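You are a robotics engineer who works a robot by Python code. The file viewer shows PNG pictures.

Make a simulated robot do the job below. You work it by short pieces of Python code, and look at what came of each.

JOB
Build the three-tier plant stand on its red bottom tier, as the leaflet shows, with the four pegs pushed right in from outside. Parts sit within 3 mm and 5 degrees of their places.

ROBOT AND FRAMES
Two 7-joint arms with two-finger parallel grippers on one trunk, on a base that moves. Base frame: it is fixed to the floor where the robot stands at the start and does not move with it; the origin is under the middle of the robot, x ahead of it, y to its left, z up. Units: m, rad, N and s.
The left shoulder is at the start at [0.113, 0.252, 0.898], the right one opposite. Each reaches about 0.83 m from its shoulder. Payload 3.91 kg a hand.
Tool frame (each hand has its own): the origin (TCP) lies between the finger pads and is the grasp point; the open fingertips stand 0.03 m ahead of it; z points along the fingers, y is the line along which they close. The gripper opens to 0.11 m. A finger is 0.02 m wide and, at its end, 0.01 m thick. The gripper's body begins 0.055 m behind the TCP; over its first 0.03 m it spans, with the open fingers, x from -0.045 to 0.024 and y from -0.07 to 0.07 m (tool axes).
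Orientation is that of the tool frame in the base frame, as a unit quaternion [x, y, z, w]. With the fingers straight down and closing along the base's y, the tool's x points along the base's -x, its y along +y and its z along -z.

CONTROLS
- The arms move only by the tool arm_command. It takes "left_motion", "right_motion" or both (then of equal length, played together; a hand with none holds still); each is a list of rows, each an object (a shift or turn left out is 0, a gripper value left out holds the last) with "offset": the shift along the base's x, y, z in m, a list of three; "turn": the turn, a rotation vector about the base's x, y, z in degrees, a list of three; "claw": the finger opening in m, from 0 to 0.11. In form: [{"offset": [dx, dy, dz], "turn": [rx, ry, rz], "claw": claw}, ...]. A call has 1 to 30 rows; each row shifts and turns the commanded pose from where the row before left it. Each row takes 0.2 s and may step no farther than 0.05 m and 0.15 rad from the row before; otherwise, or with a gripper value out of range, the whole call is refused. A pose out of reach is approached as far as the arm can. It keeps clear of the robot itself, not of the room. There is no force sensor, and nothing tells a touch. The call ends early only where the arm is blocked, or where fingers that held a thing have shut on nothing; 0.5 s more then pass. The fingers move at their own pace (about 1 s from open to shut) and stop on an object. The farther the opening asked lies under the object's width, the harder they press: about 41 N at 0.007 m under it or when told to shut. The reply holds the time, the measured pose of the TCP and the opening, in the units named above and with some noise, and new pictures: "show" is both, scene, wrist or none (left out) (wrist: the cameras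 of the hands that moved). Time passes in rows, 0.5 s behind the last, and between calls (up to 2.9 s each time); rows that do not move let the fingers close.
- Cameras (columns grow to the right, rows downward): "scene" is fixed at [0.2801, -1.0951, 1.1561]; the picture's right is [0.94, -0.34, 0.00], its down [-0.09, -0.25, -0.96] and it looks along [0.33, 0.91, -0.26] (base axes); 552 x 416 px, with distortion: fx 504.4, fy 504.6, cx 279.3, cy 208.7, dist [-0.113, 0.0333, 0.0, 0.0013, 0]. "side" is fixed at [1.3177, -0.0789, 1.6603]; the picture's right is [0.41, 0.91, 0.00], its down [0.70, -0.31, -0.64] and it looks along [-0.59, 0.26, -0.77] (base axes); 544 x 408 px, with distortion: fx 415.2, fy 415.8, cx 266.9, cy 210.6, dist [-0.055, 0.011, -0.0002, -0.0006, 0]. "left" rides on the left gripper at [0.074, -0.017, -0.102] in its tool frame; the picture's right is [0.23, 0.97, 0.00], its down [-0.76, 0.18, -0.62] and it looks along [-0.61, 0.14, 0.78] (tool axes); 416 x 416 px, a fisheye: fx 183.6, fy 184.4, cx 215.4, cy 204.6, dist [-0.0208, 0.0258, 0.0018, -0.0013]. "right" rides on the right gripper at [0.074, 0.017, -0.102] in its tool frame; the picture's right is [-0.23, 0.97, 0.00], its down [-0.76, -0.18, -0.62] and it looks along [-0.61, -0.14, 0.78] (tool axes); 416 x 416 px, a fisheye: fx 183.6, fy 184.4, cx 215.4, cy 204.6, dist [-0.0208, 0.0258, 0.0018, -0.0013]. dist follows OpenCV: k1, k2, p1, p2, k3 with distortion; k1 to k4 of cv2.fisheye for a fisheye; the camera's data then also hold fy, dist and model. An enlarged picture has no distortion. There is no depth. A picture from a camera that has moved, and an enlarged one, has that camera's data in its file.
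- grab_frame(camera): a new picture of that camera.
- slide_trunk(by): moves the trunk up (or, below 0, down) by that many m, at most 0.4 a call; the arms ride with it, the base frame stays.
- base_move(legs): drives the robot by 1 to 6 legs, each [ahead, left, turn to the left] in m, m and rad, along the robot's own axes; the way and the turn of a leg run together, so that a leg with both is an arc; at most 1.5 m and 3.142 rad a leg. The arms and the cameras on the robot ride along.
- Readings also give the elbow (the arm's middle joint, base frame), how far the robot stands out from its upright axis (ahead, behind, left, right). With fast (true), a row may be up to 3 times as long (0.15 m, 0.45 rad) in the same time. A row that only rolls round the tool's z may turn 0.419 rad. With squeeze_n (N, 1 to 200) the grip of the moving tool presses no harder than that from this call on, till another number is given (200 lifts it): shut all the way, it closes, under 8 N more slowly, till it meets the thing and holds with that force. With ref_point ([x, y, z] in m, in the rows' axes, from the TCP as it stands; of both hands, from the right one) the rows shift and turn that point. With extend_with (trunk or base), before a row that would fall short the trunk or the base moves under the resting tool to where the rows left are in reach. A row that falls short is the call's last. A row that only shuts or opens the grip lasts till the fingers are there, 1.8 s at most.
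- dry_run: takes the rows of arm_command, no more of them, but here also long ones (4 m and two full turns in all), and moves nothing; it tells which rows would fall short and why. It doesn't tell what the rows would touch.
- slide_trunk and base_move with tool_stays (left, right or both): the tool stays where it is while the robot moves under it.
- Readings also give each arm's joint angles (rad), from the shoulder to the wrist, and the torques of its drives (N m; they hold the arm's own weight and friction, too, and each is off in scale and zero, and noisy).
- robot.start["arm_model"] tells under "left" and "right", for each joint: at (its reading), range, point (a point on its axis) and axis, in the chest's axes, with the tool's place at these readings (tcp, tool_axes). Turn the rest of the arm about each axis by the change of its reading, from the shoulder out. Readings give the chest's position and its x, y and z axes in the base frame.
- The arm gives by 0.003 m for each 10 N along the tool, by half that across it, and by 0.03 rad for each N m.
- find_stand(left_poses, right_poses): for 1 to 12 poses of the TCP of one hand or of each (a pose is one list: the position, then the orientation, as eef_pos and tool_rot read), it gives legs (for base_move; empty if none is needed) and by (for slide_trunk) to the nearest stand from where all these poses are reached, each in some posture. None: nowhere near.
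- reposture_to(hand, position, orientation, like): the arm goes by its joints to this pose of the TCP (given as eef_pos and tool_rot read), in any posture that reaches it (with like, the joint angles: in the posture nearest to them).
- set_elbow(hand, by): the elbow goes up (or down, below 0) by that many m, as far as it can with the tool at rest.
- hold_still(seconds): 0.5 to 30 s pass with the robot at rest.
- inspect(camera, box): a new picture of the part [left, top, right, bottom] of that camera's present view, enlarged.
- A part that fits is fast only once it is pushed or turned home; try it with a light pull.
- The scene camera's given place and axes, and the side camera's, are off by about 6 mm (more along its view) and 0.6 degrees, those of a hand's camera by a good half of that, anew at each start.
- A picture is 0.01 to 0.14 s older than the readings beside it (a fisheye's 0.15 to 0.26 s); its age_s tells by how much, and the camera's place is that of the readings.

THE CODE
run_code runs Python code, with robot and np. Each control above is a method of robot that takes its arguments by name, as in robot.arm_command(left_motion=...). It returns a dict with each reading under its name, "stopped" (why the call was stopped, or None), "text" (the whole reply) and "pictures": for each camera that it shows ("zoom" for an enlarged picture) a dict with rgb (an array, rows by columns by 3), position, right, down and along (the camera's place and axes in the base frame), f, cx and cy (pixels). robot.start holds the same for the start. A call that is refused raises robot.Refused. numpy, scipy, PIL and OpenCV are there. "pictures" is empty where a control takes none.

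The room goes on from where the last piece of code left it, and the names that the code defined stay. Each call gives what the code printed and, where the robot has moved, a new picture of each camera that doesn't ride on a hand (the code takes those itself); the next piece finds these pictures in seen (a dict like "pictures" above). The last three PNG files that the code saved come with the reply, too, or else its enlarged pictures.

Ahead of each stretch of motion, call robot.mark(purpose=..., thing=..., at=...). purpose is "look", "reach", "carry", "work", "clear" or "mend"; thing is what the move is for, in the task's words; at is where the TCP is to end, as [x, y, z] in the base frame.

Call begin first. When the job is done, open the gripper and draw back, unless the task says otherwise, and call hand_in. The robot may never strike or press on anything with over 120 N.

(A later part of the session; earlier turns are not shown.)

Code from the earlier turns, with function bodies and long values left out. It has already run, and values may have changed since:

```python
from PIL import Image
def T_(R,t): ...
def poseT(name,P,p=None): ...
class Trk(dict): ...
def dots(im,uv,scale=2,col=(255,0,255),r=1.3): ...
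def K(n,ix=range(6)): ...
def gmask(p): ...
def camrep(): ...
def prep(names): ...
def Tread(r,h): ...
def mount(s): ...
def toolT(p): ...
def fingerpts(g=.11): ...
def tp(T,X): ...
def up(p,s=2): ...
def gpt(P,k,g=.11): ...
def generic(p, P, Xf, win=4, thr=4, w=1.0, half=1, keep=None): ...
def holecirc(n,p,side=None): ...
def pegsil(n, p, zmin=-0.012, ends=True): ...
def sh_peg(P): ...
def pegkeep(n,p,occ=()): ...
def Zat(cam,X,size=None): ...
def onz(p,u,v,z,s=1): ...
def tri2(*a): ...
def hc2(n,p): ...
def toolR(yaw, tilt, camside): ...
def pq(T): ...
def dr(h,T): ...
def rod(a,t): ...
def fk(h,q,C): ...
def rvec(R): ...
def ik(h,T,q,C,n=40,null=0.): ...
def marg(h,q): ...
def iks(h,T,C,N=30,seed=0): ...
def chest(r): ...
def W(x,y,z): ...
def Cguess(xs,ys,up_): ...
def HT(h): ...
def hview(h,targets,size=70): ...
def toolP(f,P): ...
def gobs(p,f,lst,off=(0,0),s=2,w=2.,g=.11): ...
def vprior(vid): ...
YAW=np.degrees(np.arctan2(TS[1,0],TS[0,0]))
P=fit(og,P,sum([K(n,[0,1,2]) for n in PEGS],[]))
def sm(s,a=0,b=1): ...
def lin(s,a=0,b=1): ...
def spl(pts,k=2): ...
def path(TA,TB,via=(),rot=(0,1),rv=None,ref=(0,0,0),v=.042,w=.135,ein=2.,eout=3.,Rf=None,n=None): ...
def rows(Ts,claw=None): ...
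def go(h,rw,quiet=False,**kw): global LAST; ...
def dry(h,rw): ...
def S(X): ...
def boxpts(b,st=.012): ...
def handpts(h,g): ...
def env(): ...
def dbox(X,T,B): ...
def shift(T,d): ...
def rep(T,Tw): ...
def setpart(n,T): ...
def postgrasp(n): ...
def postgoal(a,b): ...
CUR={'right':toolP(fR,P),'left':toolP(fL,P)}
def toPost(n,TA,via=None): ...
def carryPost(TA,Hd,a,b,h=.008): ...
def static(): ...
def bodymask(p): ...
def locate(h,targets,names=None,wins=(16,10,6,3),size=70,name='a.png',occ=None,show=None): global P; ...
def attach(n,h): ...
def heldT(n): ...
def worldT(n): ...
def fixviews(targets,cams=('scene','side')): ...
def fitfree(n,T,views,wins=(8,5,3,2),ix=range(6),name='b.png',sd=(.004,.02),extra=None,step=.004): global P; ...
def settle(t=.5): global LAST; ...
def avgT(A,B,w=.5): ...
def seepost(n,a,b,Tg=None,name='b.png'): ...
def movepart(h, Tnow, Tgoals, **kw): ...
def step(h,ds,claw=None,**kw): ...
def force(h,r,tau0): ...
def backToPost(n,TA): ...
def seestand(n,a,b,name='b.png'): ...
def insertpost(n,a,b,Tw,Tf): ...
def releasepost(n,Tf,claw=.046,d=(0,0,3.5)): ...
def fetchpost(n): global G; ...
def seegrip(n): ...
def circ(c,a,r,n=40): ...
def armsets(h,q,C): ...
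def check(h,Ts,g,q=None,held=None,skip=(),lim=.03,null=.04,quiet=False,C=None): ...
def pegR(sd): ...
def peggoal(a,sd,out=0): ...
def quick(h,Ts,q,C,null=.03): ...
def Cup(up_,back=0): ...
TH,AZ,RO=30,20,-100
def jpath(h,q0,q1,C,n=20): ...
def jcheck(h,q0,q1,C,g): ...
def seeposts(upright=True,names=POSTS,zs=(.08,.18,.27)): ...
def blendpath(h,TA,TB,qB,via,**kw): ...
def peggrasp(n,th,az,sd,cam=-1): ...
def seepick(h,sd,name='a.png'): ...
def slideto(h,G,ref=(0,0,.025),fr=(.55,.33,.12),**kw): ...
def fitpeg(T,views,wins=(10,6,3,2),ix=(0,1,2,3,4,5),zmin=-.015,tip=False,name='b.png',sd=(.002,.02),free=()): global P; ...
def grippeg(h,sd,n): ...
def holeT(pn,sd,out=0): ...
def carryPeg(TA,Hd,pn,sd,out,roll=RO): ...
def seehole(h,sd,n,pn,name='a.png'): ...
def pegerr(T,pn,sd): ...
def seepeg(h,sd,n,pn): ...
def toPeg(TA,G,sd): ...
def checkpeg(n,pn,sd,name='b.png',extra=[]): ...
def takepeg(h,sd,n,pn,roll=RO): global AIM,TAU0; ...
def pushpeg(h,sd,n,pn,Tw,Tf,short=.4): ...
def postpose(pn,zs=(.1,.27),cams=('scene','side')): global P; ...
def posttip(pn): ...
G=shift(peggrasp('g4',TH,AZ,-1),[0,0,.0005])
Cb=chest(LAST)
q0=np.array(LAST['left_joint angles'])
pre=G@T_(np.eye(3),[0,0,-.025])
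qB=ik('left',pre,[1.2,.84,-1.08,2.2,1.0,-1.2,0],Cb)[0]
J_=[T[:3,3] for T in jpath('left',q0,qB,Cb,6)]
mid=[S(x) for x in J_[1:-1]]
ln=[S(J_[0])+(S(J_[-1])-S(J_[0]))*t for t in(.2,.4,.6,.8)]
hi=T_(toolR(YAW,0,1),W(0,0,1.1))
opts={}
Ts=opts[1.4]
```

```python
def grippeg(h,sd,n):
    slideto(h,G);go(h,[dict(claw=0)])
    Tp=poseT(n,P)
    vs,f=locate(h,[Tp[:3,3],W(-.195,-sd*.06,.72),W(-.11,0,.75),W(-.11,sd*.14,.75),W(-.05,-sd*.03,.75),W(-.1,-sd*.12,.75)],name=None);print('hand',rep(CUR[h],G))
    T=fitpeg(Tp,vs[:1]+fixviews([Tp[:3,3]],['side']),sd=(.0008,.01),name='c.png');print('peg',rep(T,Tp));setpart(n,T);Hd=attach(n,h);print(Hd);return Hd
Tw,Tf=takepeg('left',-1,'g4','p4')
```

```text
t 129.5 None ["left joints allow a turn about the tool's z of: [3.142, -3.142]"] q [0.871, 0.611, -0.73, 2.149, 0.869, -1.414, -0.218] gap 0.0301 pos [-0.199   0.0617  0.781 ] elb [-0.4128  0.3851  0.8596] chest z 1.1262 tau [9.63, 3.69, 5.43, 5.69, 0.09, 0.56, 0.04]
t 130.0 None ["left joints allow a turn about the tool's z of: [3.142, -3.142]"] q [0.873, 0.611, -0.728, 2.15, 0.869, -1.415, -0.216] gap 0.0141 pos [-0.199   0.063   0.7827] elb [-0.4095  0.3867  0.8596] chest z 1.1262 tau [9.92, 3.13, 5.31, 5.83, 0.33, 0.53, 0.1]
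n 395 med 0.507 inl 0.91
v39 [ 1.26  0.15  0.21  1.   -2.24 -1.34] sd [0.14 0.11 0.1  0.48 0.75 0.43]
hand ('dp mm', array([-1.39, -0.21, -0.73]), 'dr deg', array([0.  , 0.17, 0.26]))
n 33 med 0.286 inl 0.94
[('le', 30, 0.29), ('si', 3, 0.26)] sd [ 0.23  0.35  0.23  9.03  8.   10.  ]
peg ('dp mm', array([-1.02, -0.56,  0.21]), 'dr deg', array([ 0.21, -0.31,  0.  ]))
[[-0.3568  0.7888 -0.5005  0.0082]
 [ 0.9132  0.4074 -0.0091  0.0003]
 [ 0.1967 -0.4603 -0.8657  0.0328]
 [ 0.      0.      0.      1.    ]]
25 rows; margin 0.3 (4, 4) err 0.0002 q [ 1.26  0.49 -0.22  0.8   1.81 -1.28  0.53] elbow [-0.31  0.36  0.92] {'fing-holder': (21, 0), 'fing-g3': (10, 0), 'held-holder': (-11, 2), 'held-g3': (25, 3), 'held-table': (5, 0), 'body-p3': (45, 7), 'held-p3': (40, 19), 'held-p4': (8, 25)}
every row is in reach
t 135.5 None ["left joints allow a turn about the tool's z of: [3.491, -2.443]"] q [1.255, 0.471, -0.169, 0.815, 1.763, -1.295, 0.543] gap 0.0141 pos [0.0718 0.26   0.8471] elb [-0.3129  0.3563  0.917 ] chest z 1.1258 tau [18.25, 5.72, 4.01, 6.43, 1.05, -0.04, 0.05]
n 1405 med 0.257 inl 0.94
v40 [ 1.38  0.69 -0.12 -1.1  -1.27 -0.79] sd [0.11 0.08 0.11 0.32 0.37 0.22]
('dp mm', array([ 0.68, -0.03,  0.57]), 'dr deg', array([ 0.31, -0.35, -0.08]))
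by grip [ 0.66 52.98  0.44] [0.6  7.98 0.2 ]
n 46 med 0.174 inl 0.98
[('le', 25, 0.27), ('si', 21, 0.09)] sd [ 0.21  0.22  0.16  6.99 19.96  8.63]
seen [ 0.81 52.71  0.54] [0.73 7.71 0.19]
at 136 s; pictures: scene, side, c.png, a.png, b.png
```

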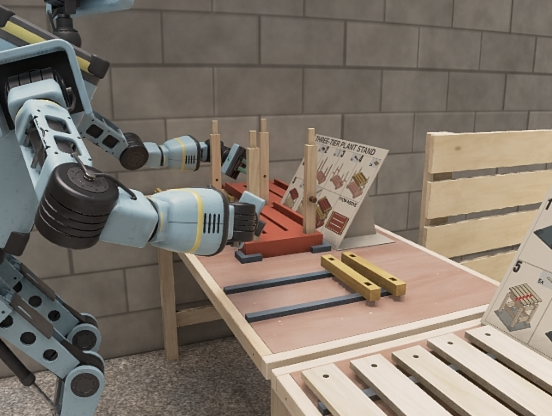

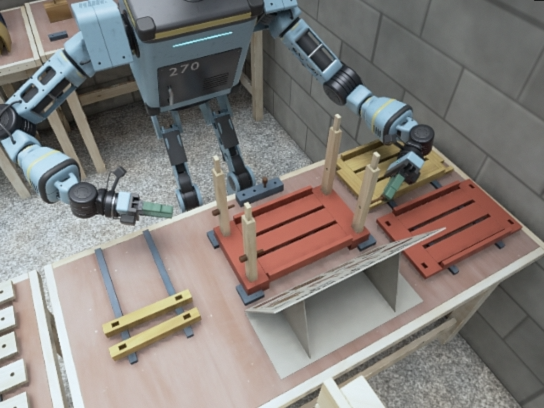

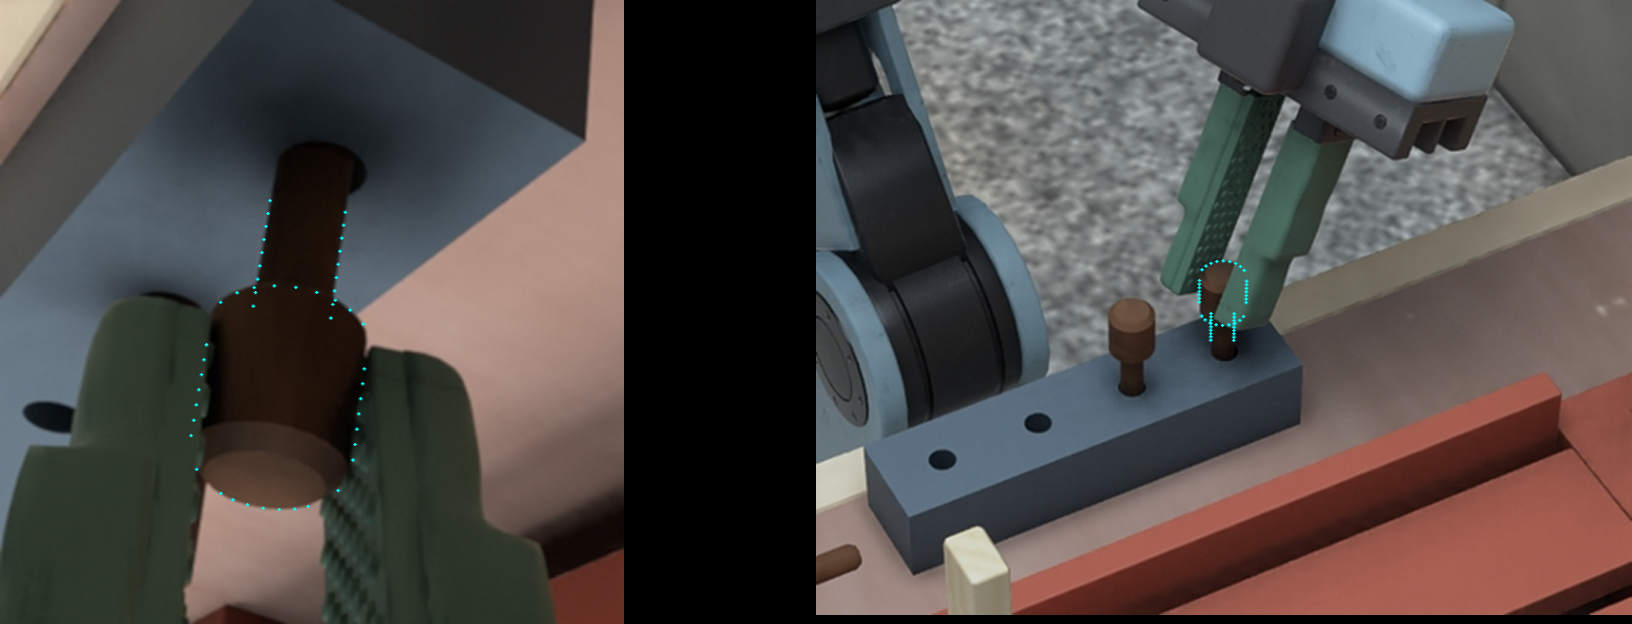

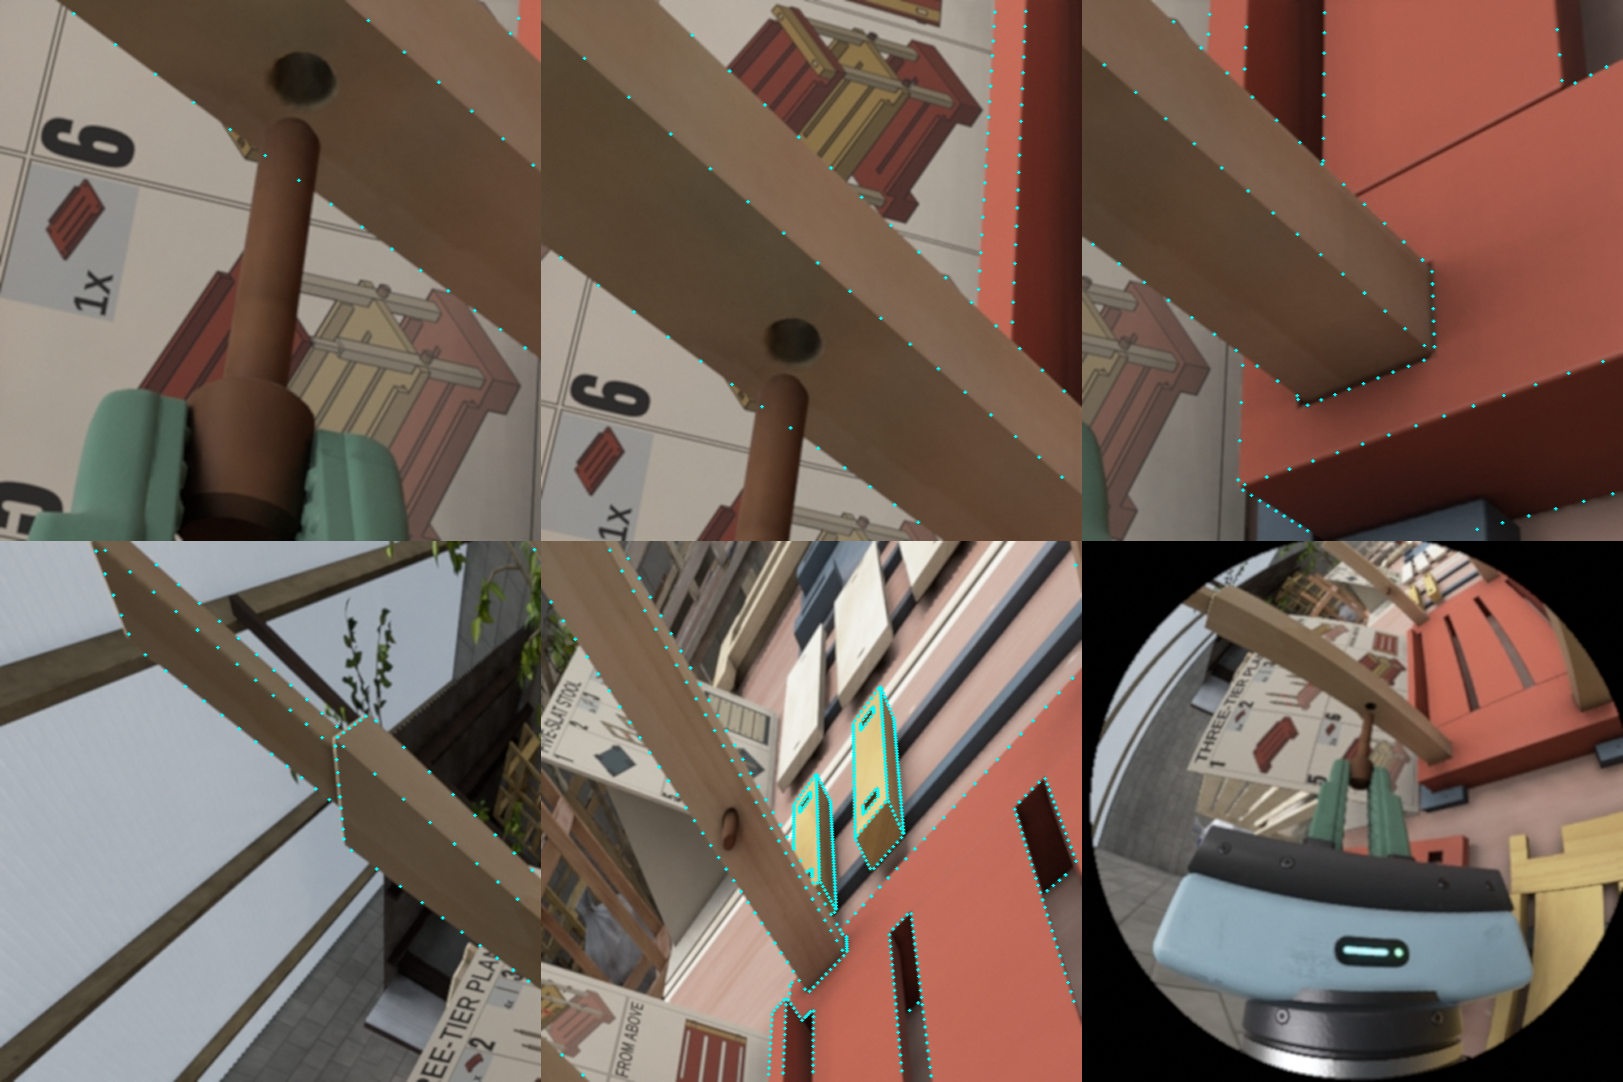

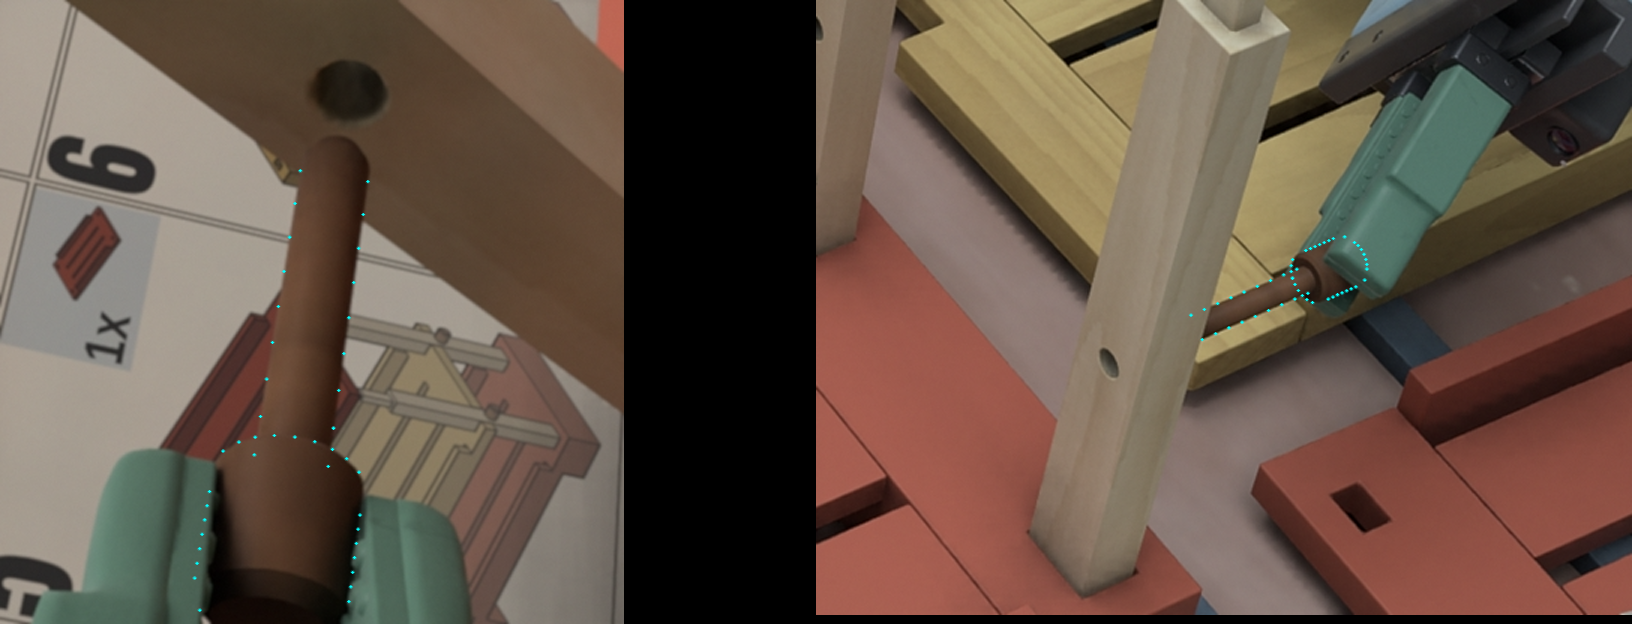

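```python
def gapof(Tw,Tp,sd):
    g=(S(tp(Tp,[0,sd*.01,.13]))-S(Tw[:3,3]))*1000;g[1]*=sd;print('hole minus head',np.round(g,2));return g
robot.mark(purpose='work',thing='peg',at=shift(CUR['left'],[0,-.0525,0])[:3,3].tolist())
step('left',[[-.25,-4,-.25],[0,-6,0],[0,-5,0]])
Tw,Tp=seepeg('left',-1,'g4','p4');gp=gapof(Tw,Tp,-1)
```

```text
t 136.8 None ["left joints allow a turn about the tool's z of: [3.491, -2.443]"] q [1.23, 0.456, -0.173, 0.869, 1.752, -1.265, 0.576] gap 0.0141 pos [0.0714 0.2441 0.8469] elb [-0.3142  0.3524  0.9123] chest z 1.1258 tau [16.91, 5.79, 3.79, 6.68, 0.97, 0.13, 0.1]
n 1332 med 0.269 inl 0.95
v41 [ 1.18  1.39  0.38  0.71 -1.17 -0.29] sd [0.11 0.08 0.1  0.31 0.38 0.2 ]
by grip: head, tip [-0.16 37.82  0.25] [-0.24 -7.18  0.04]
n 350 med 0.182 inl 0.97
[('sc', 51, 0.26), ('sc', 104, 0.32), ('si', 81, 0.13), ('si', 114, 0.11)] sd [0.19 0.22 0.13 1.01 0.82 5.5 ]
p4 foot/hole/tip off [array([-0.57, -0.09,  0.01]), array([-0.52, -0.16,  0.01]), array([-0.46, -0.24,  0.01])]
hole minus head [ 0.1  37.81  0.  ]
at 137 s; pictures: scene, side, a.png
```

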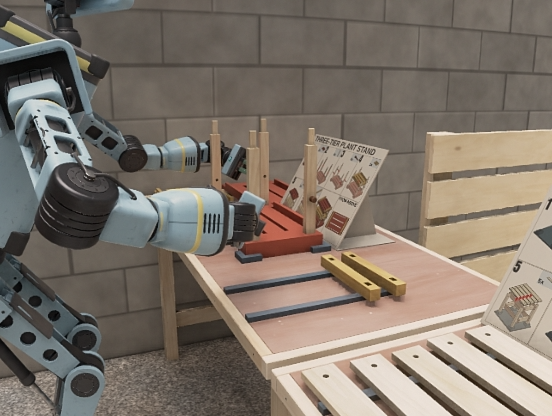

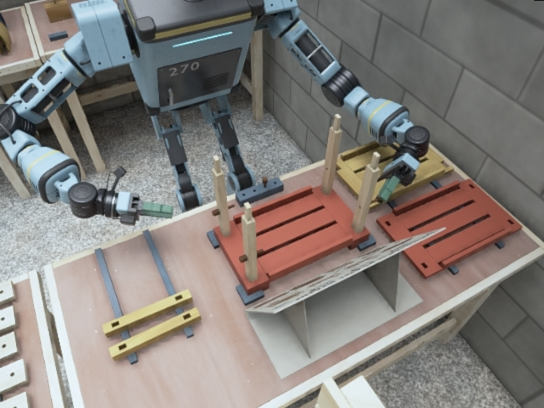

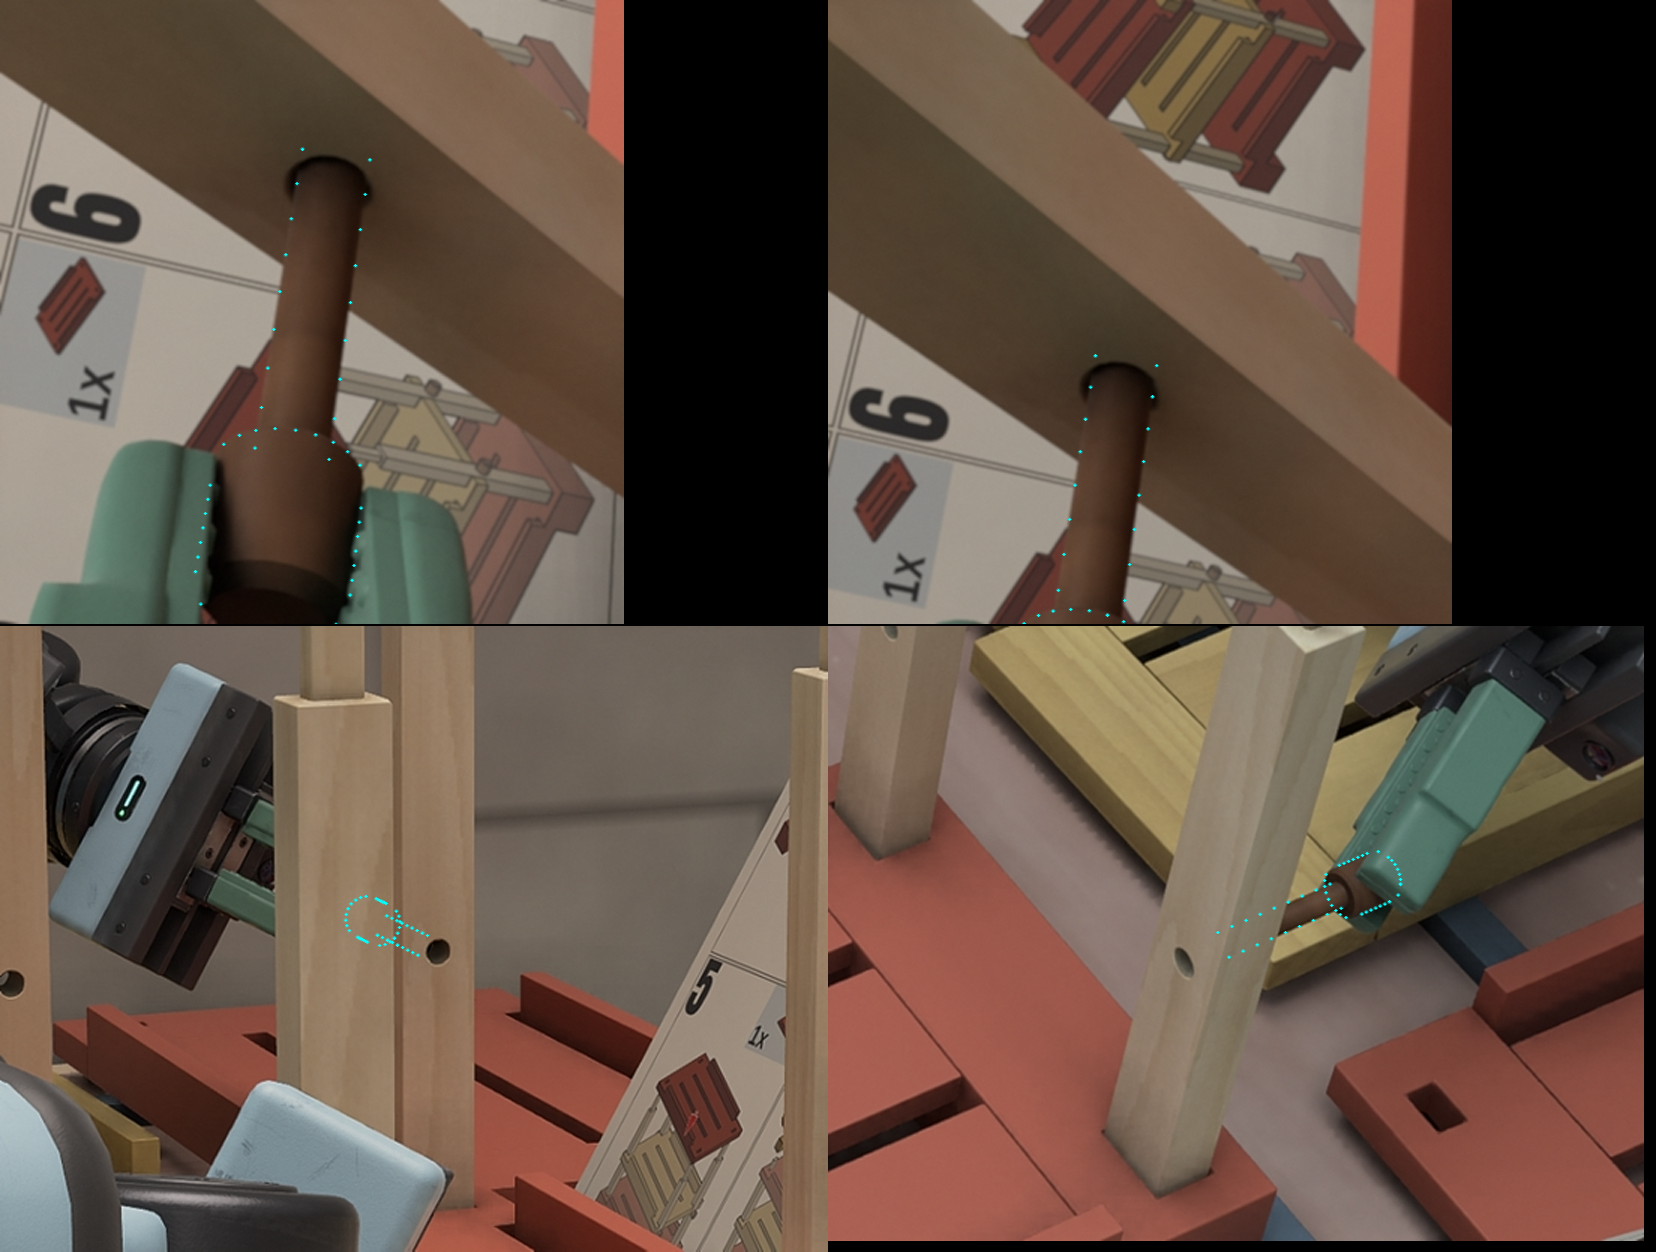

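```python
step('left',[[0,-6,0],[0,-10,0],[0,-10,0],[0,-7.5,0],[0,-4.3,0]])
Tw,Tp=seepeg('left',-1,'g4','p4');gp=gapof(Tw,Tp,-1)
```

```text
t 138.8 None ["left joints allow a turn about the tool's z of: [3.491, -2.443]"] q [1.192, 0.415, -0.192, 0.97, 1.714, -1.197, 0.642] gap 0.0143 pos [0.0712 0.2063 0.8466] elb [-0.3203  0.3412  0.8995] chest z 1.1258 tau [17.09, 4.86, 4.06, 7.25, 0.8, 0.24, 0.12]
n 992 med 0.265 inl 0.9
v42 [ 0.75  1.15  0.01  0.3  -1.38  1.44] sd [0.15 0.1  0.09 0.33 0.52 0.24]
by grip: head, tip [-0.34 -1.   -0.02] [ -0.42 -46.    -0.22]
n 319 med 0.156 inl 0.95
[('sc', 50, 0.14), ('sc', 102, 0.2), ('si', 64, 0.15), ('si', 103, 0.13)] sd [0.19 0.23 0.13 1.04 0.82 5.67]
p4 foot/hole/tip off [array([-0.61,  0.52,  0.21]), array([-0.57, -1.87,  0.18]), array([-0.51, -5.21,  0.15])]
hole minus head [0.23 0.71 0.62]
at 139 s; pictures: scene, side, a.png
```

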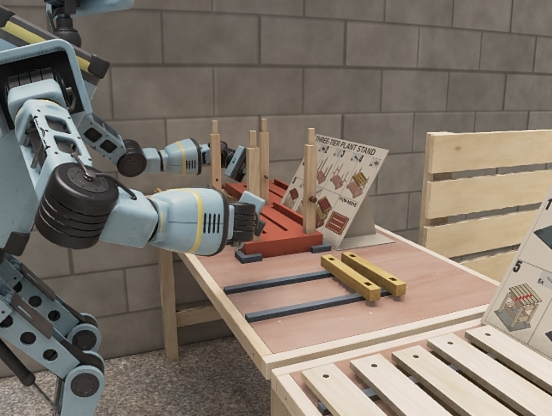

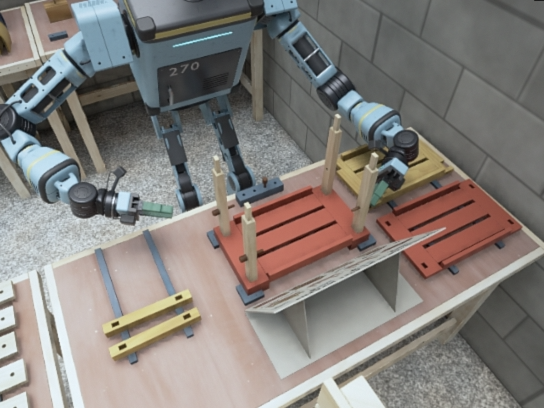

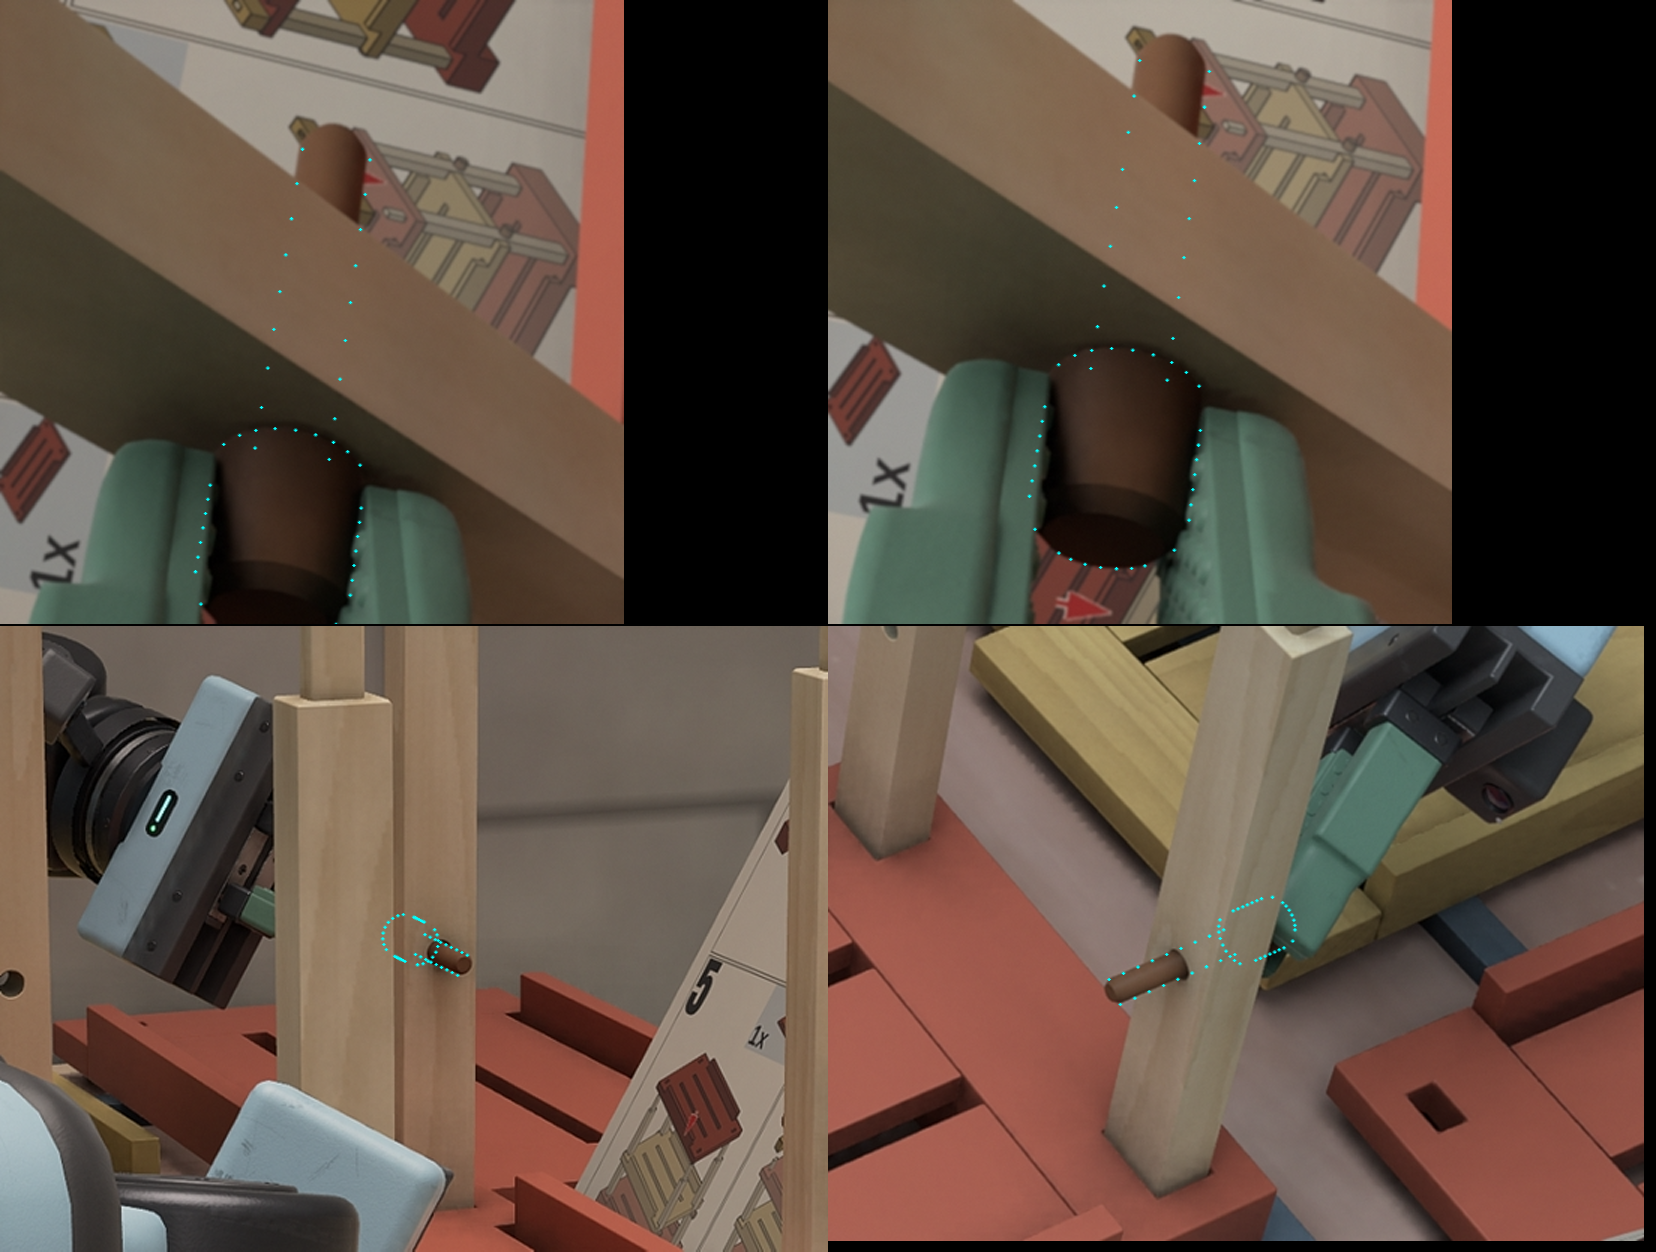

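```python
robot.mark(purpose='clear',thing='peg',at=shift(CUR['left'],[0,.002,0])[:3,3].tolist())
step('left',[[0,2,0],[0,0,0]],claw={1:.03})
setpart('g4',holeT('p4',-1))
G=shift(peggrasp('g3',TH,AZ,-1),[0,0,.0005]);pre=G@T_(np.eye(3),[0,0,-.025]);Ts=toPeg(CUR['left'],pre,-1);check('left',Ts,.03,null=0,lim=.05);d=dry('left',rows(Ts+[G]));print(d);assert d.startswith('every')
robot.mark(purpose='reach',thing='peg',at=G[:3,3].tolist())
go('left',rows(Ts));settle()
vs,f=seepick('left',-1);print(rep(CUR['left'],pre))
checkpeg('g4','p4',-1)
```

```text
t 139.9 None ["left joints allow a turn about the tool's z of: [3.491, -2.443]"] q [1.199, 0.415, -0.19, 0.956, 1.716, -1.203, 0.635] gap 0.0302 pos [0.0725 0.2083 0.8464] elb [-0.3185  0.3399  0.8986] chest z 1.1258 tau [17.61, 5.93, 3.83, 7.33, 0.87, 0.17, 0.1]
24 rows; margin 0.27 (21, 4) err 0.0001 q [ 0.92  0.54 -0.74  2.17  0.85 -1.5  -0.16] elbow [-0.4   0.36  0.85] {'fing-p4': (2, 0), 'fing-g4': (6, 1), 'fing-p3': (48, 6), 'fing-g3': (13, 24), 'fing-holder': (44, 24)}
every row is in reach
t 145.3 None ["left joints allow a turn about the tool's z of: [4.189, -2.967]"] q [0.929, 0.541, -0.747, 2.168, 0.857, -1.497, -0.159] gap 0.0302 pos [-0.1996  0.039   0.8045] elb [-0.3926  0.3662  0.8574] chest z 1.1263 tau [10.38, 3.09, 5.03, 5.78, 0.01, 0.56, 0.08]
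n 544 med 0.374 inl 0.94
v43 [ 1.13 -0.63 -0.27  0.09  0.21 -0.6 ] sd [0.12 0.12 0.11 0.43 0.53 0.47]
('dp mm', array([2.1 , 0.54, 0.41]), 'dr deg', array([-0.05,  0.2 ,  0.03]))
n 352 med 0.114 inl 0.96
[('sc', 51, 0.07), ('sc', 104, 0.13), ('si', 83, 0.14), ('si', 114, 0.11)] sd [0.19 0.22 0.13 1.01 0.8  5.52]
p4 ('dp mm', array([-0.49,  0.45,  0.  ]), 'dr deg', array([-0.01, -0.01, -0.12])) tip [-0.53  0.48  0.  ]
n 352 med 0.114 inl 0.96
[('sc', 51, 0.06), ('sc', 104, 0.14), ('si', 83, 0.13), ('si', 114, 0.12)] sd [0.07 0.08 0.12 5.41]
  upright ('dp mm', array([-0.52,  0.47,  0.01]), 'dr deg', array([ 0. ,  0. , -0.1]))
n 32 med 0.092 inl 0.97
[('sc', 10, 0.17), ('si', 22, 0.09)] sd [ 0.39  0.51  0.53 14.87 19.98 10.84]
g4 head, tip [ 0.59  0.73 -0.52] [  0.6  -44.27  -0.48]
at 146 s; pictures: scene, side, a.png, b.png
```

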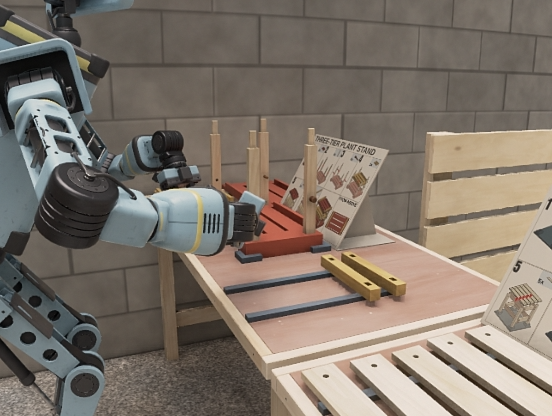

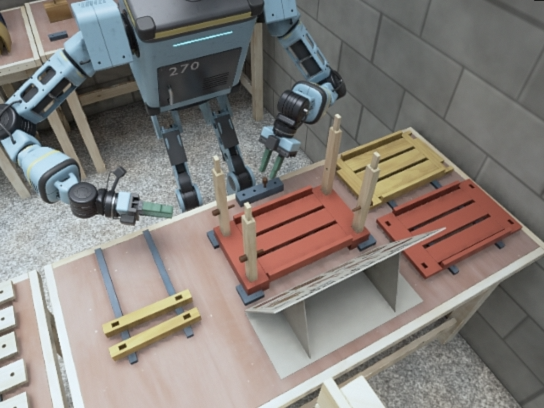

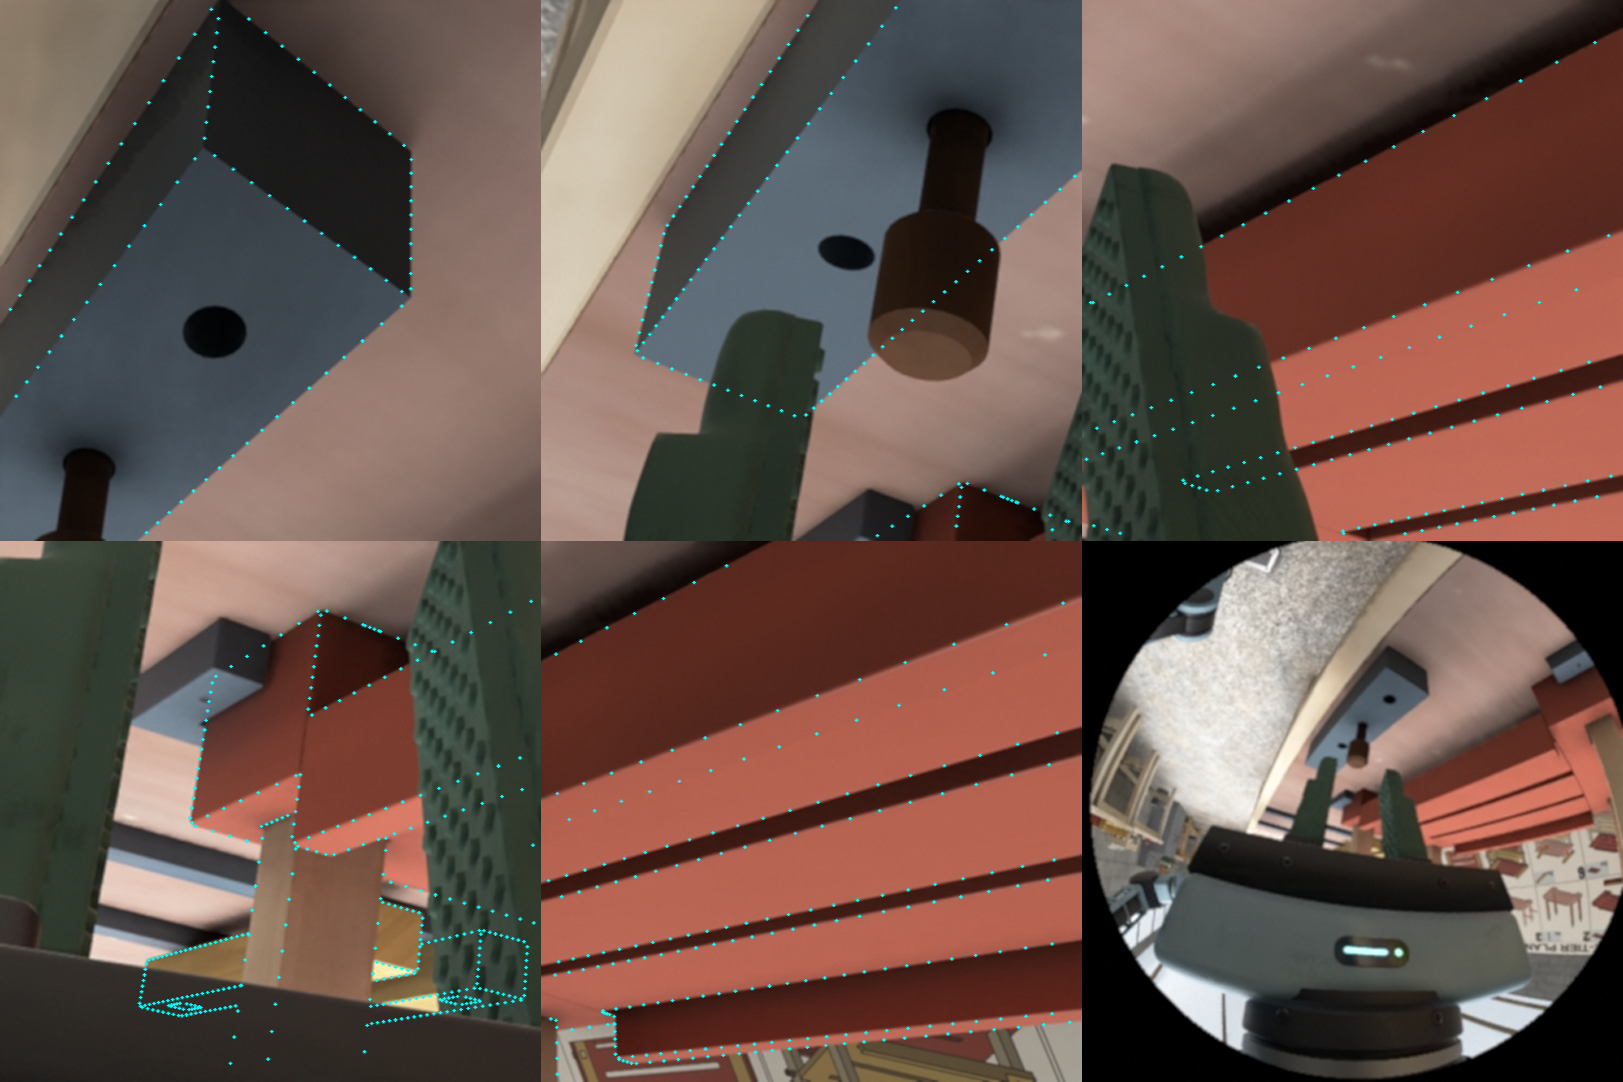

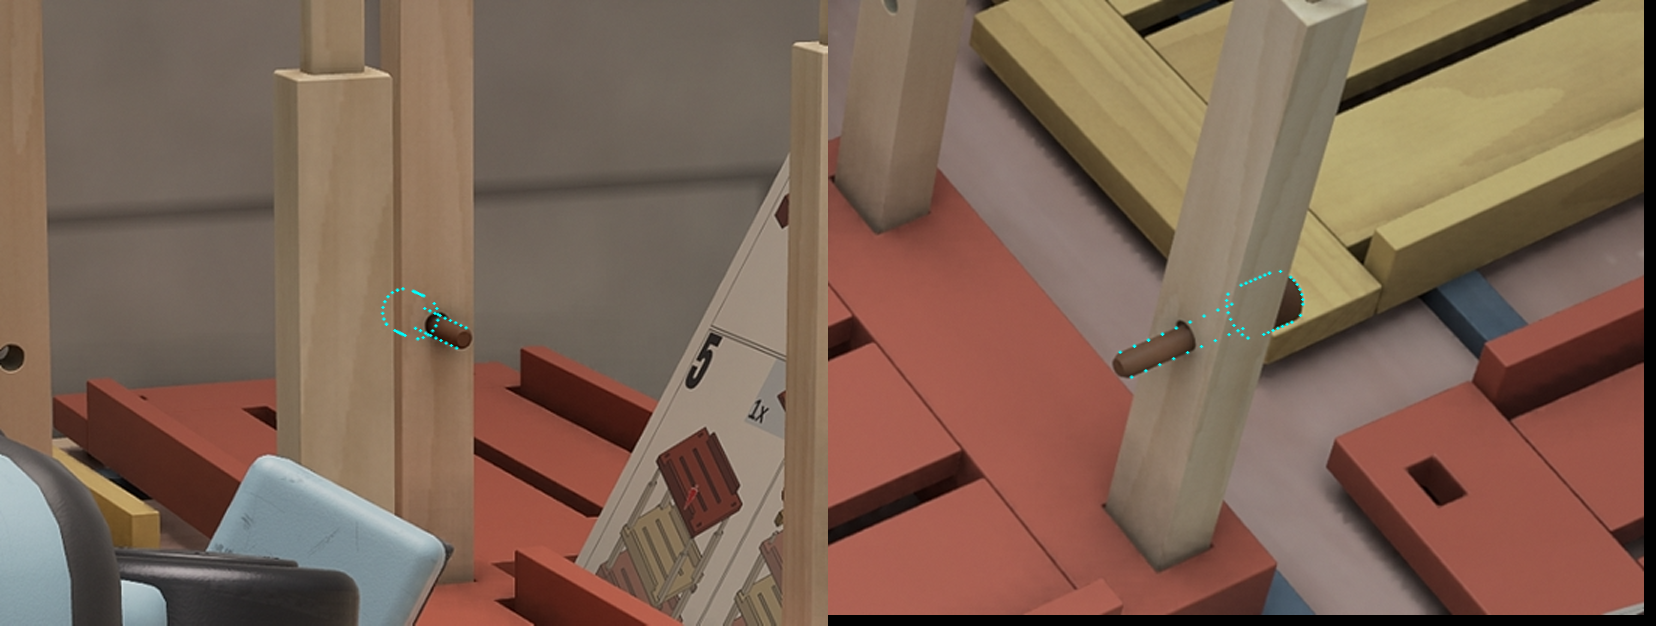

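```python
G=shift(G,[.0012,0,.0003])
Tw,Tf=takepeg('left',-1,'g3','p3')
```

```text
t 146.6 None ["left joints allow a turn about the tool's z of: [4.363, -2.793]"] q [0.911, 0.51, -0.784, 2.11, 0.806, -1.452, -0.178] gap 0.0302 pos [-0.1985  0.0258  0.7821] elb [-0.4016  0.3553  0.8514] chest z 1.1263 tau [10.19, 1.21, 5.04, 6.2, 0.04, 0.51, 0.08]
t 147.2 None ["left joints allow a turn about the tool's z of: [4.363, -2.793]"] q [0.911, 0.508, -0.782, 2.112, 0.808, -1.454, -0.176] gap 0.0141 pos [-0.1974  0.0257  0.7837] elb [-0.4016  0.3553  0.8514] chest z 1.1263 tau [9.35, 1.87, 4.88, 5.69, 0.12, 0.48, 0.04]
n 424 med 0.561 inl 0.92
v44 [ 0.68 -0.17 -0.13  0.44 -1.63 -0.88] sd [0.1  0.11 0.09 0.47 0.52 0.46]
hand ('dp mm', array([-1.01, -0.41,  0.29]), 'dr deg', array([-0.06,  0.32,  0.01]))
n 29 med 0.089 inl 0.97
[('le', 29, 0.09)] sd [ 0.27  0.44  0.29  9.12  7.48 10.  ]
peg ('dp mm', array([-0.08,  0.09,  0.24]), 'dr deg', array([-0.04,  0.01,  0.  ]))
[[-0.3521  0.7921 -0.4987  0.0097]
 [ 0.915   0.4034 -0.0052  0.0001]
 [ 0.197  -0.4581 -0.8668  0.0334]
 [ 0.      0.      0.      1.    ]]
23 rows; margin 0.32 (5, 4) err 0.0002 q [ 0.61  0.61  0.08  1.63  1.82 -1.19  0.8 ] elbow [-0.47  0.41  0.85] {'fing-holder': (23, 0), 'held-holder': (-11, 2), 'held-table': (5, 0), 'body-p3': (44, 8), 'held-p3': (8, 23)}
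every row is in reach
t 152.2 None ["left joints allow a turn about the tool's z of: [3.84, -2.793]"] q [0.62, 0.599, 0.096, 1.623, 1.801, -1.213, 0.803] gap 0.014 pos [-0.0863  0.2638  0.8438] elb [-0.472   0.4014  0.8507] chest z 1.1253 tau [9.57, 9.28, 5.13, 6.24, 0.9, 0.24, 0.11]
n 1639 med 0.299 inl 0.95
v45 [ 1.83  0.97  0.57 -1.41 -1.87 -0.1 ] sd [0.09 0.07 0.09 0.22 0.27 0.18]
('dp mm', array([ 1.01,  2.03, -2.49]), 'dr deg', array([ 0.13, -0.08,  0.17]))
by grip [ 1.09 55.06 -2.56] [ 1.23 10.06 -2.67]
n 48 med 0.126 inl 0.98
[('le', 24, 0.14), ('si', 24, 0.11)] sd [ 0.21  0.21  0.15  6.24 19.95  7.85]
seen [ 1.25 54.85 -2.57] [ 1.46  9.86 -3.14]
at 153 s; pictures: scene, side, c.png, a.png, b.png
```

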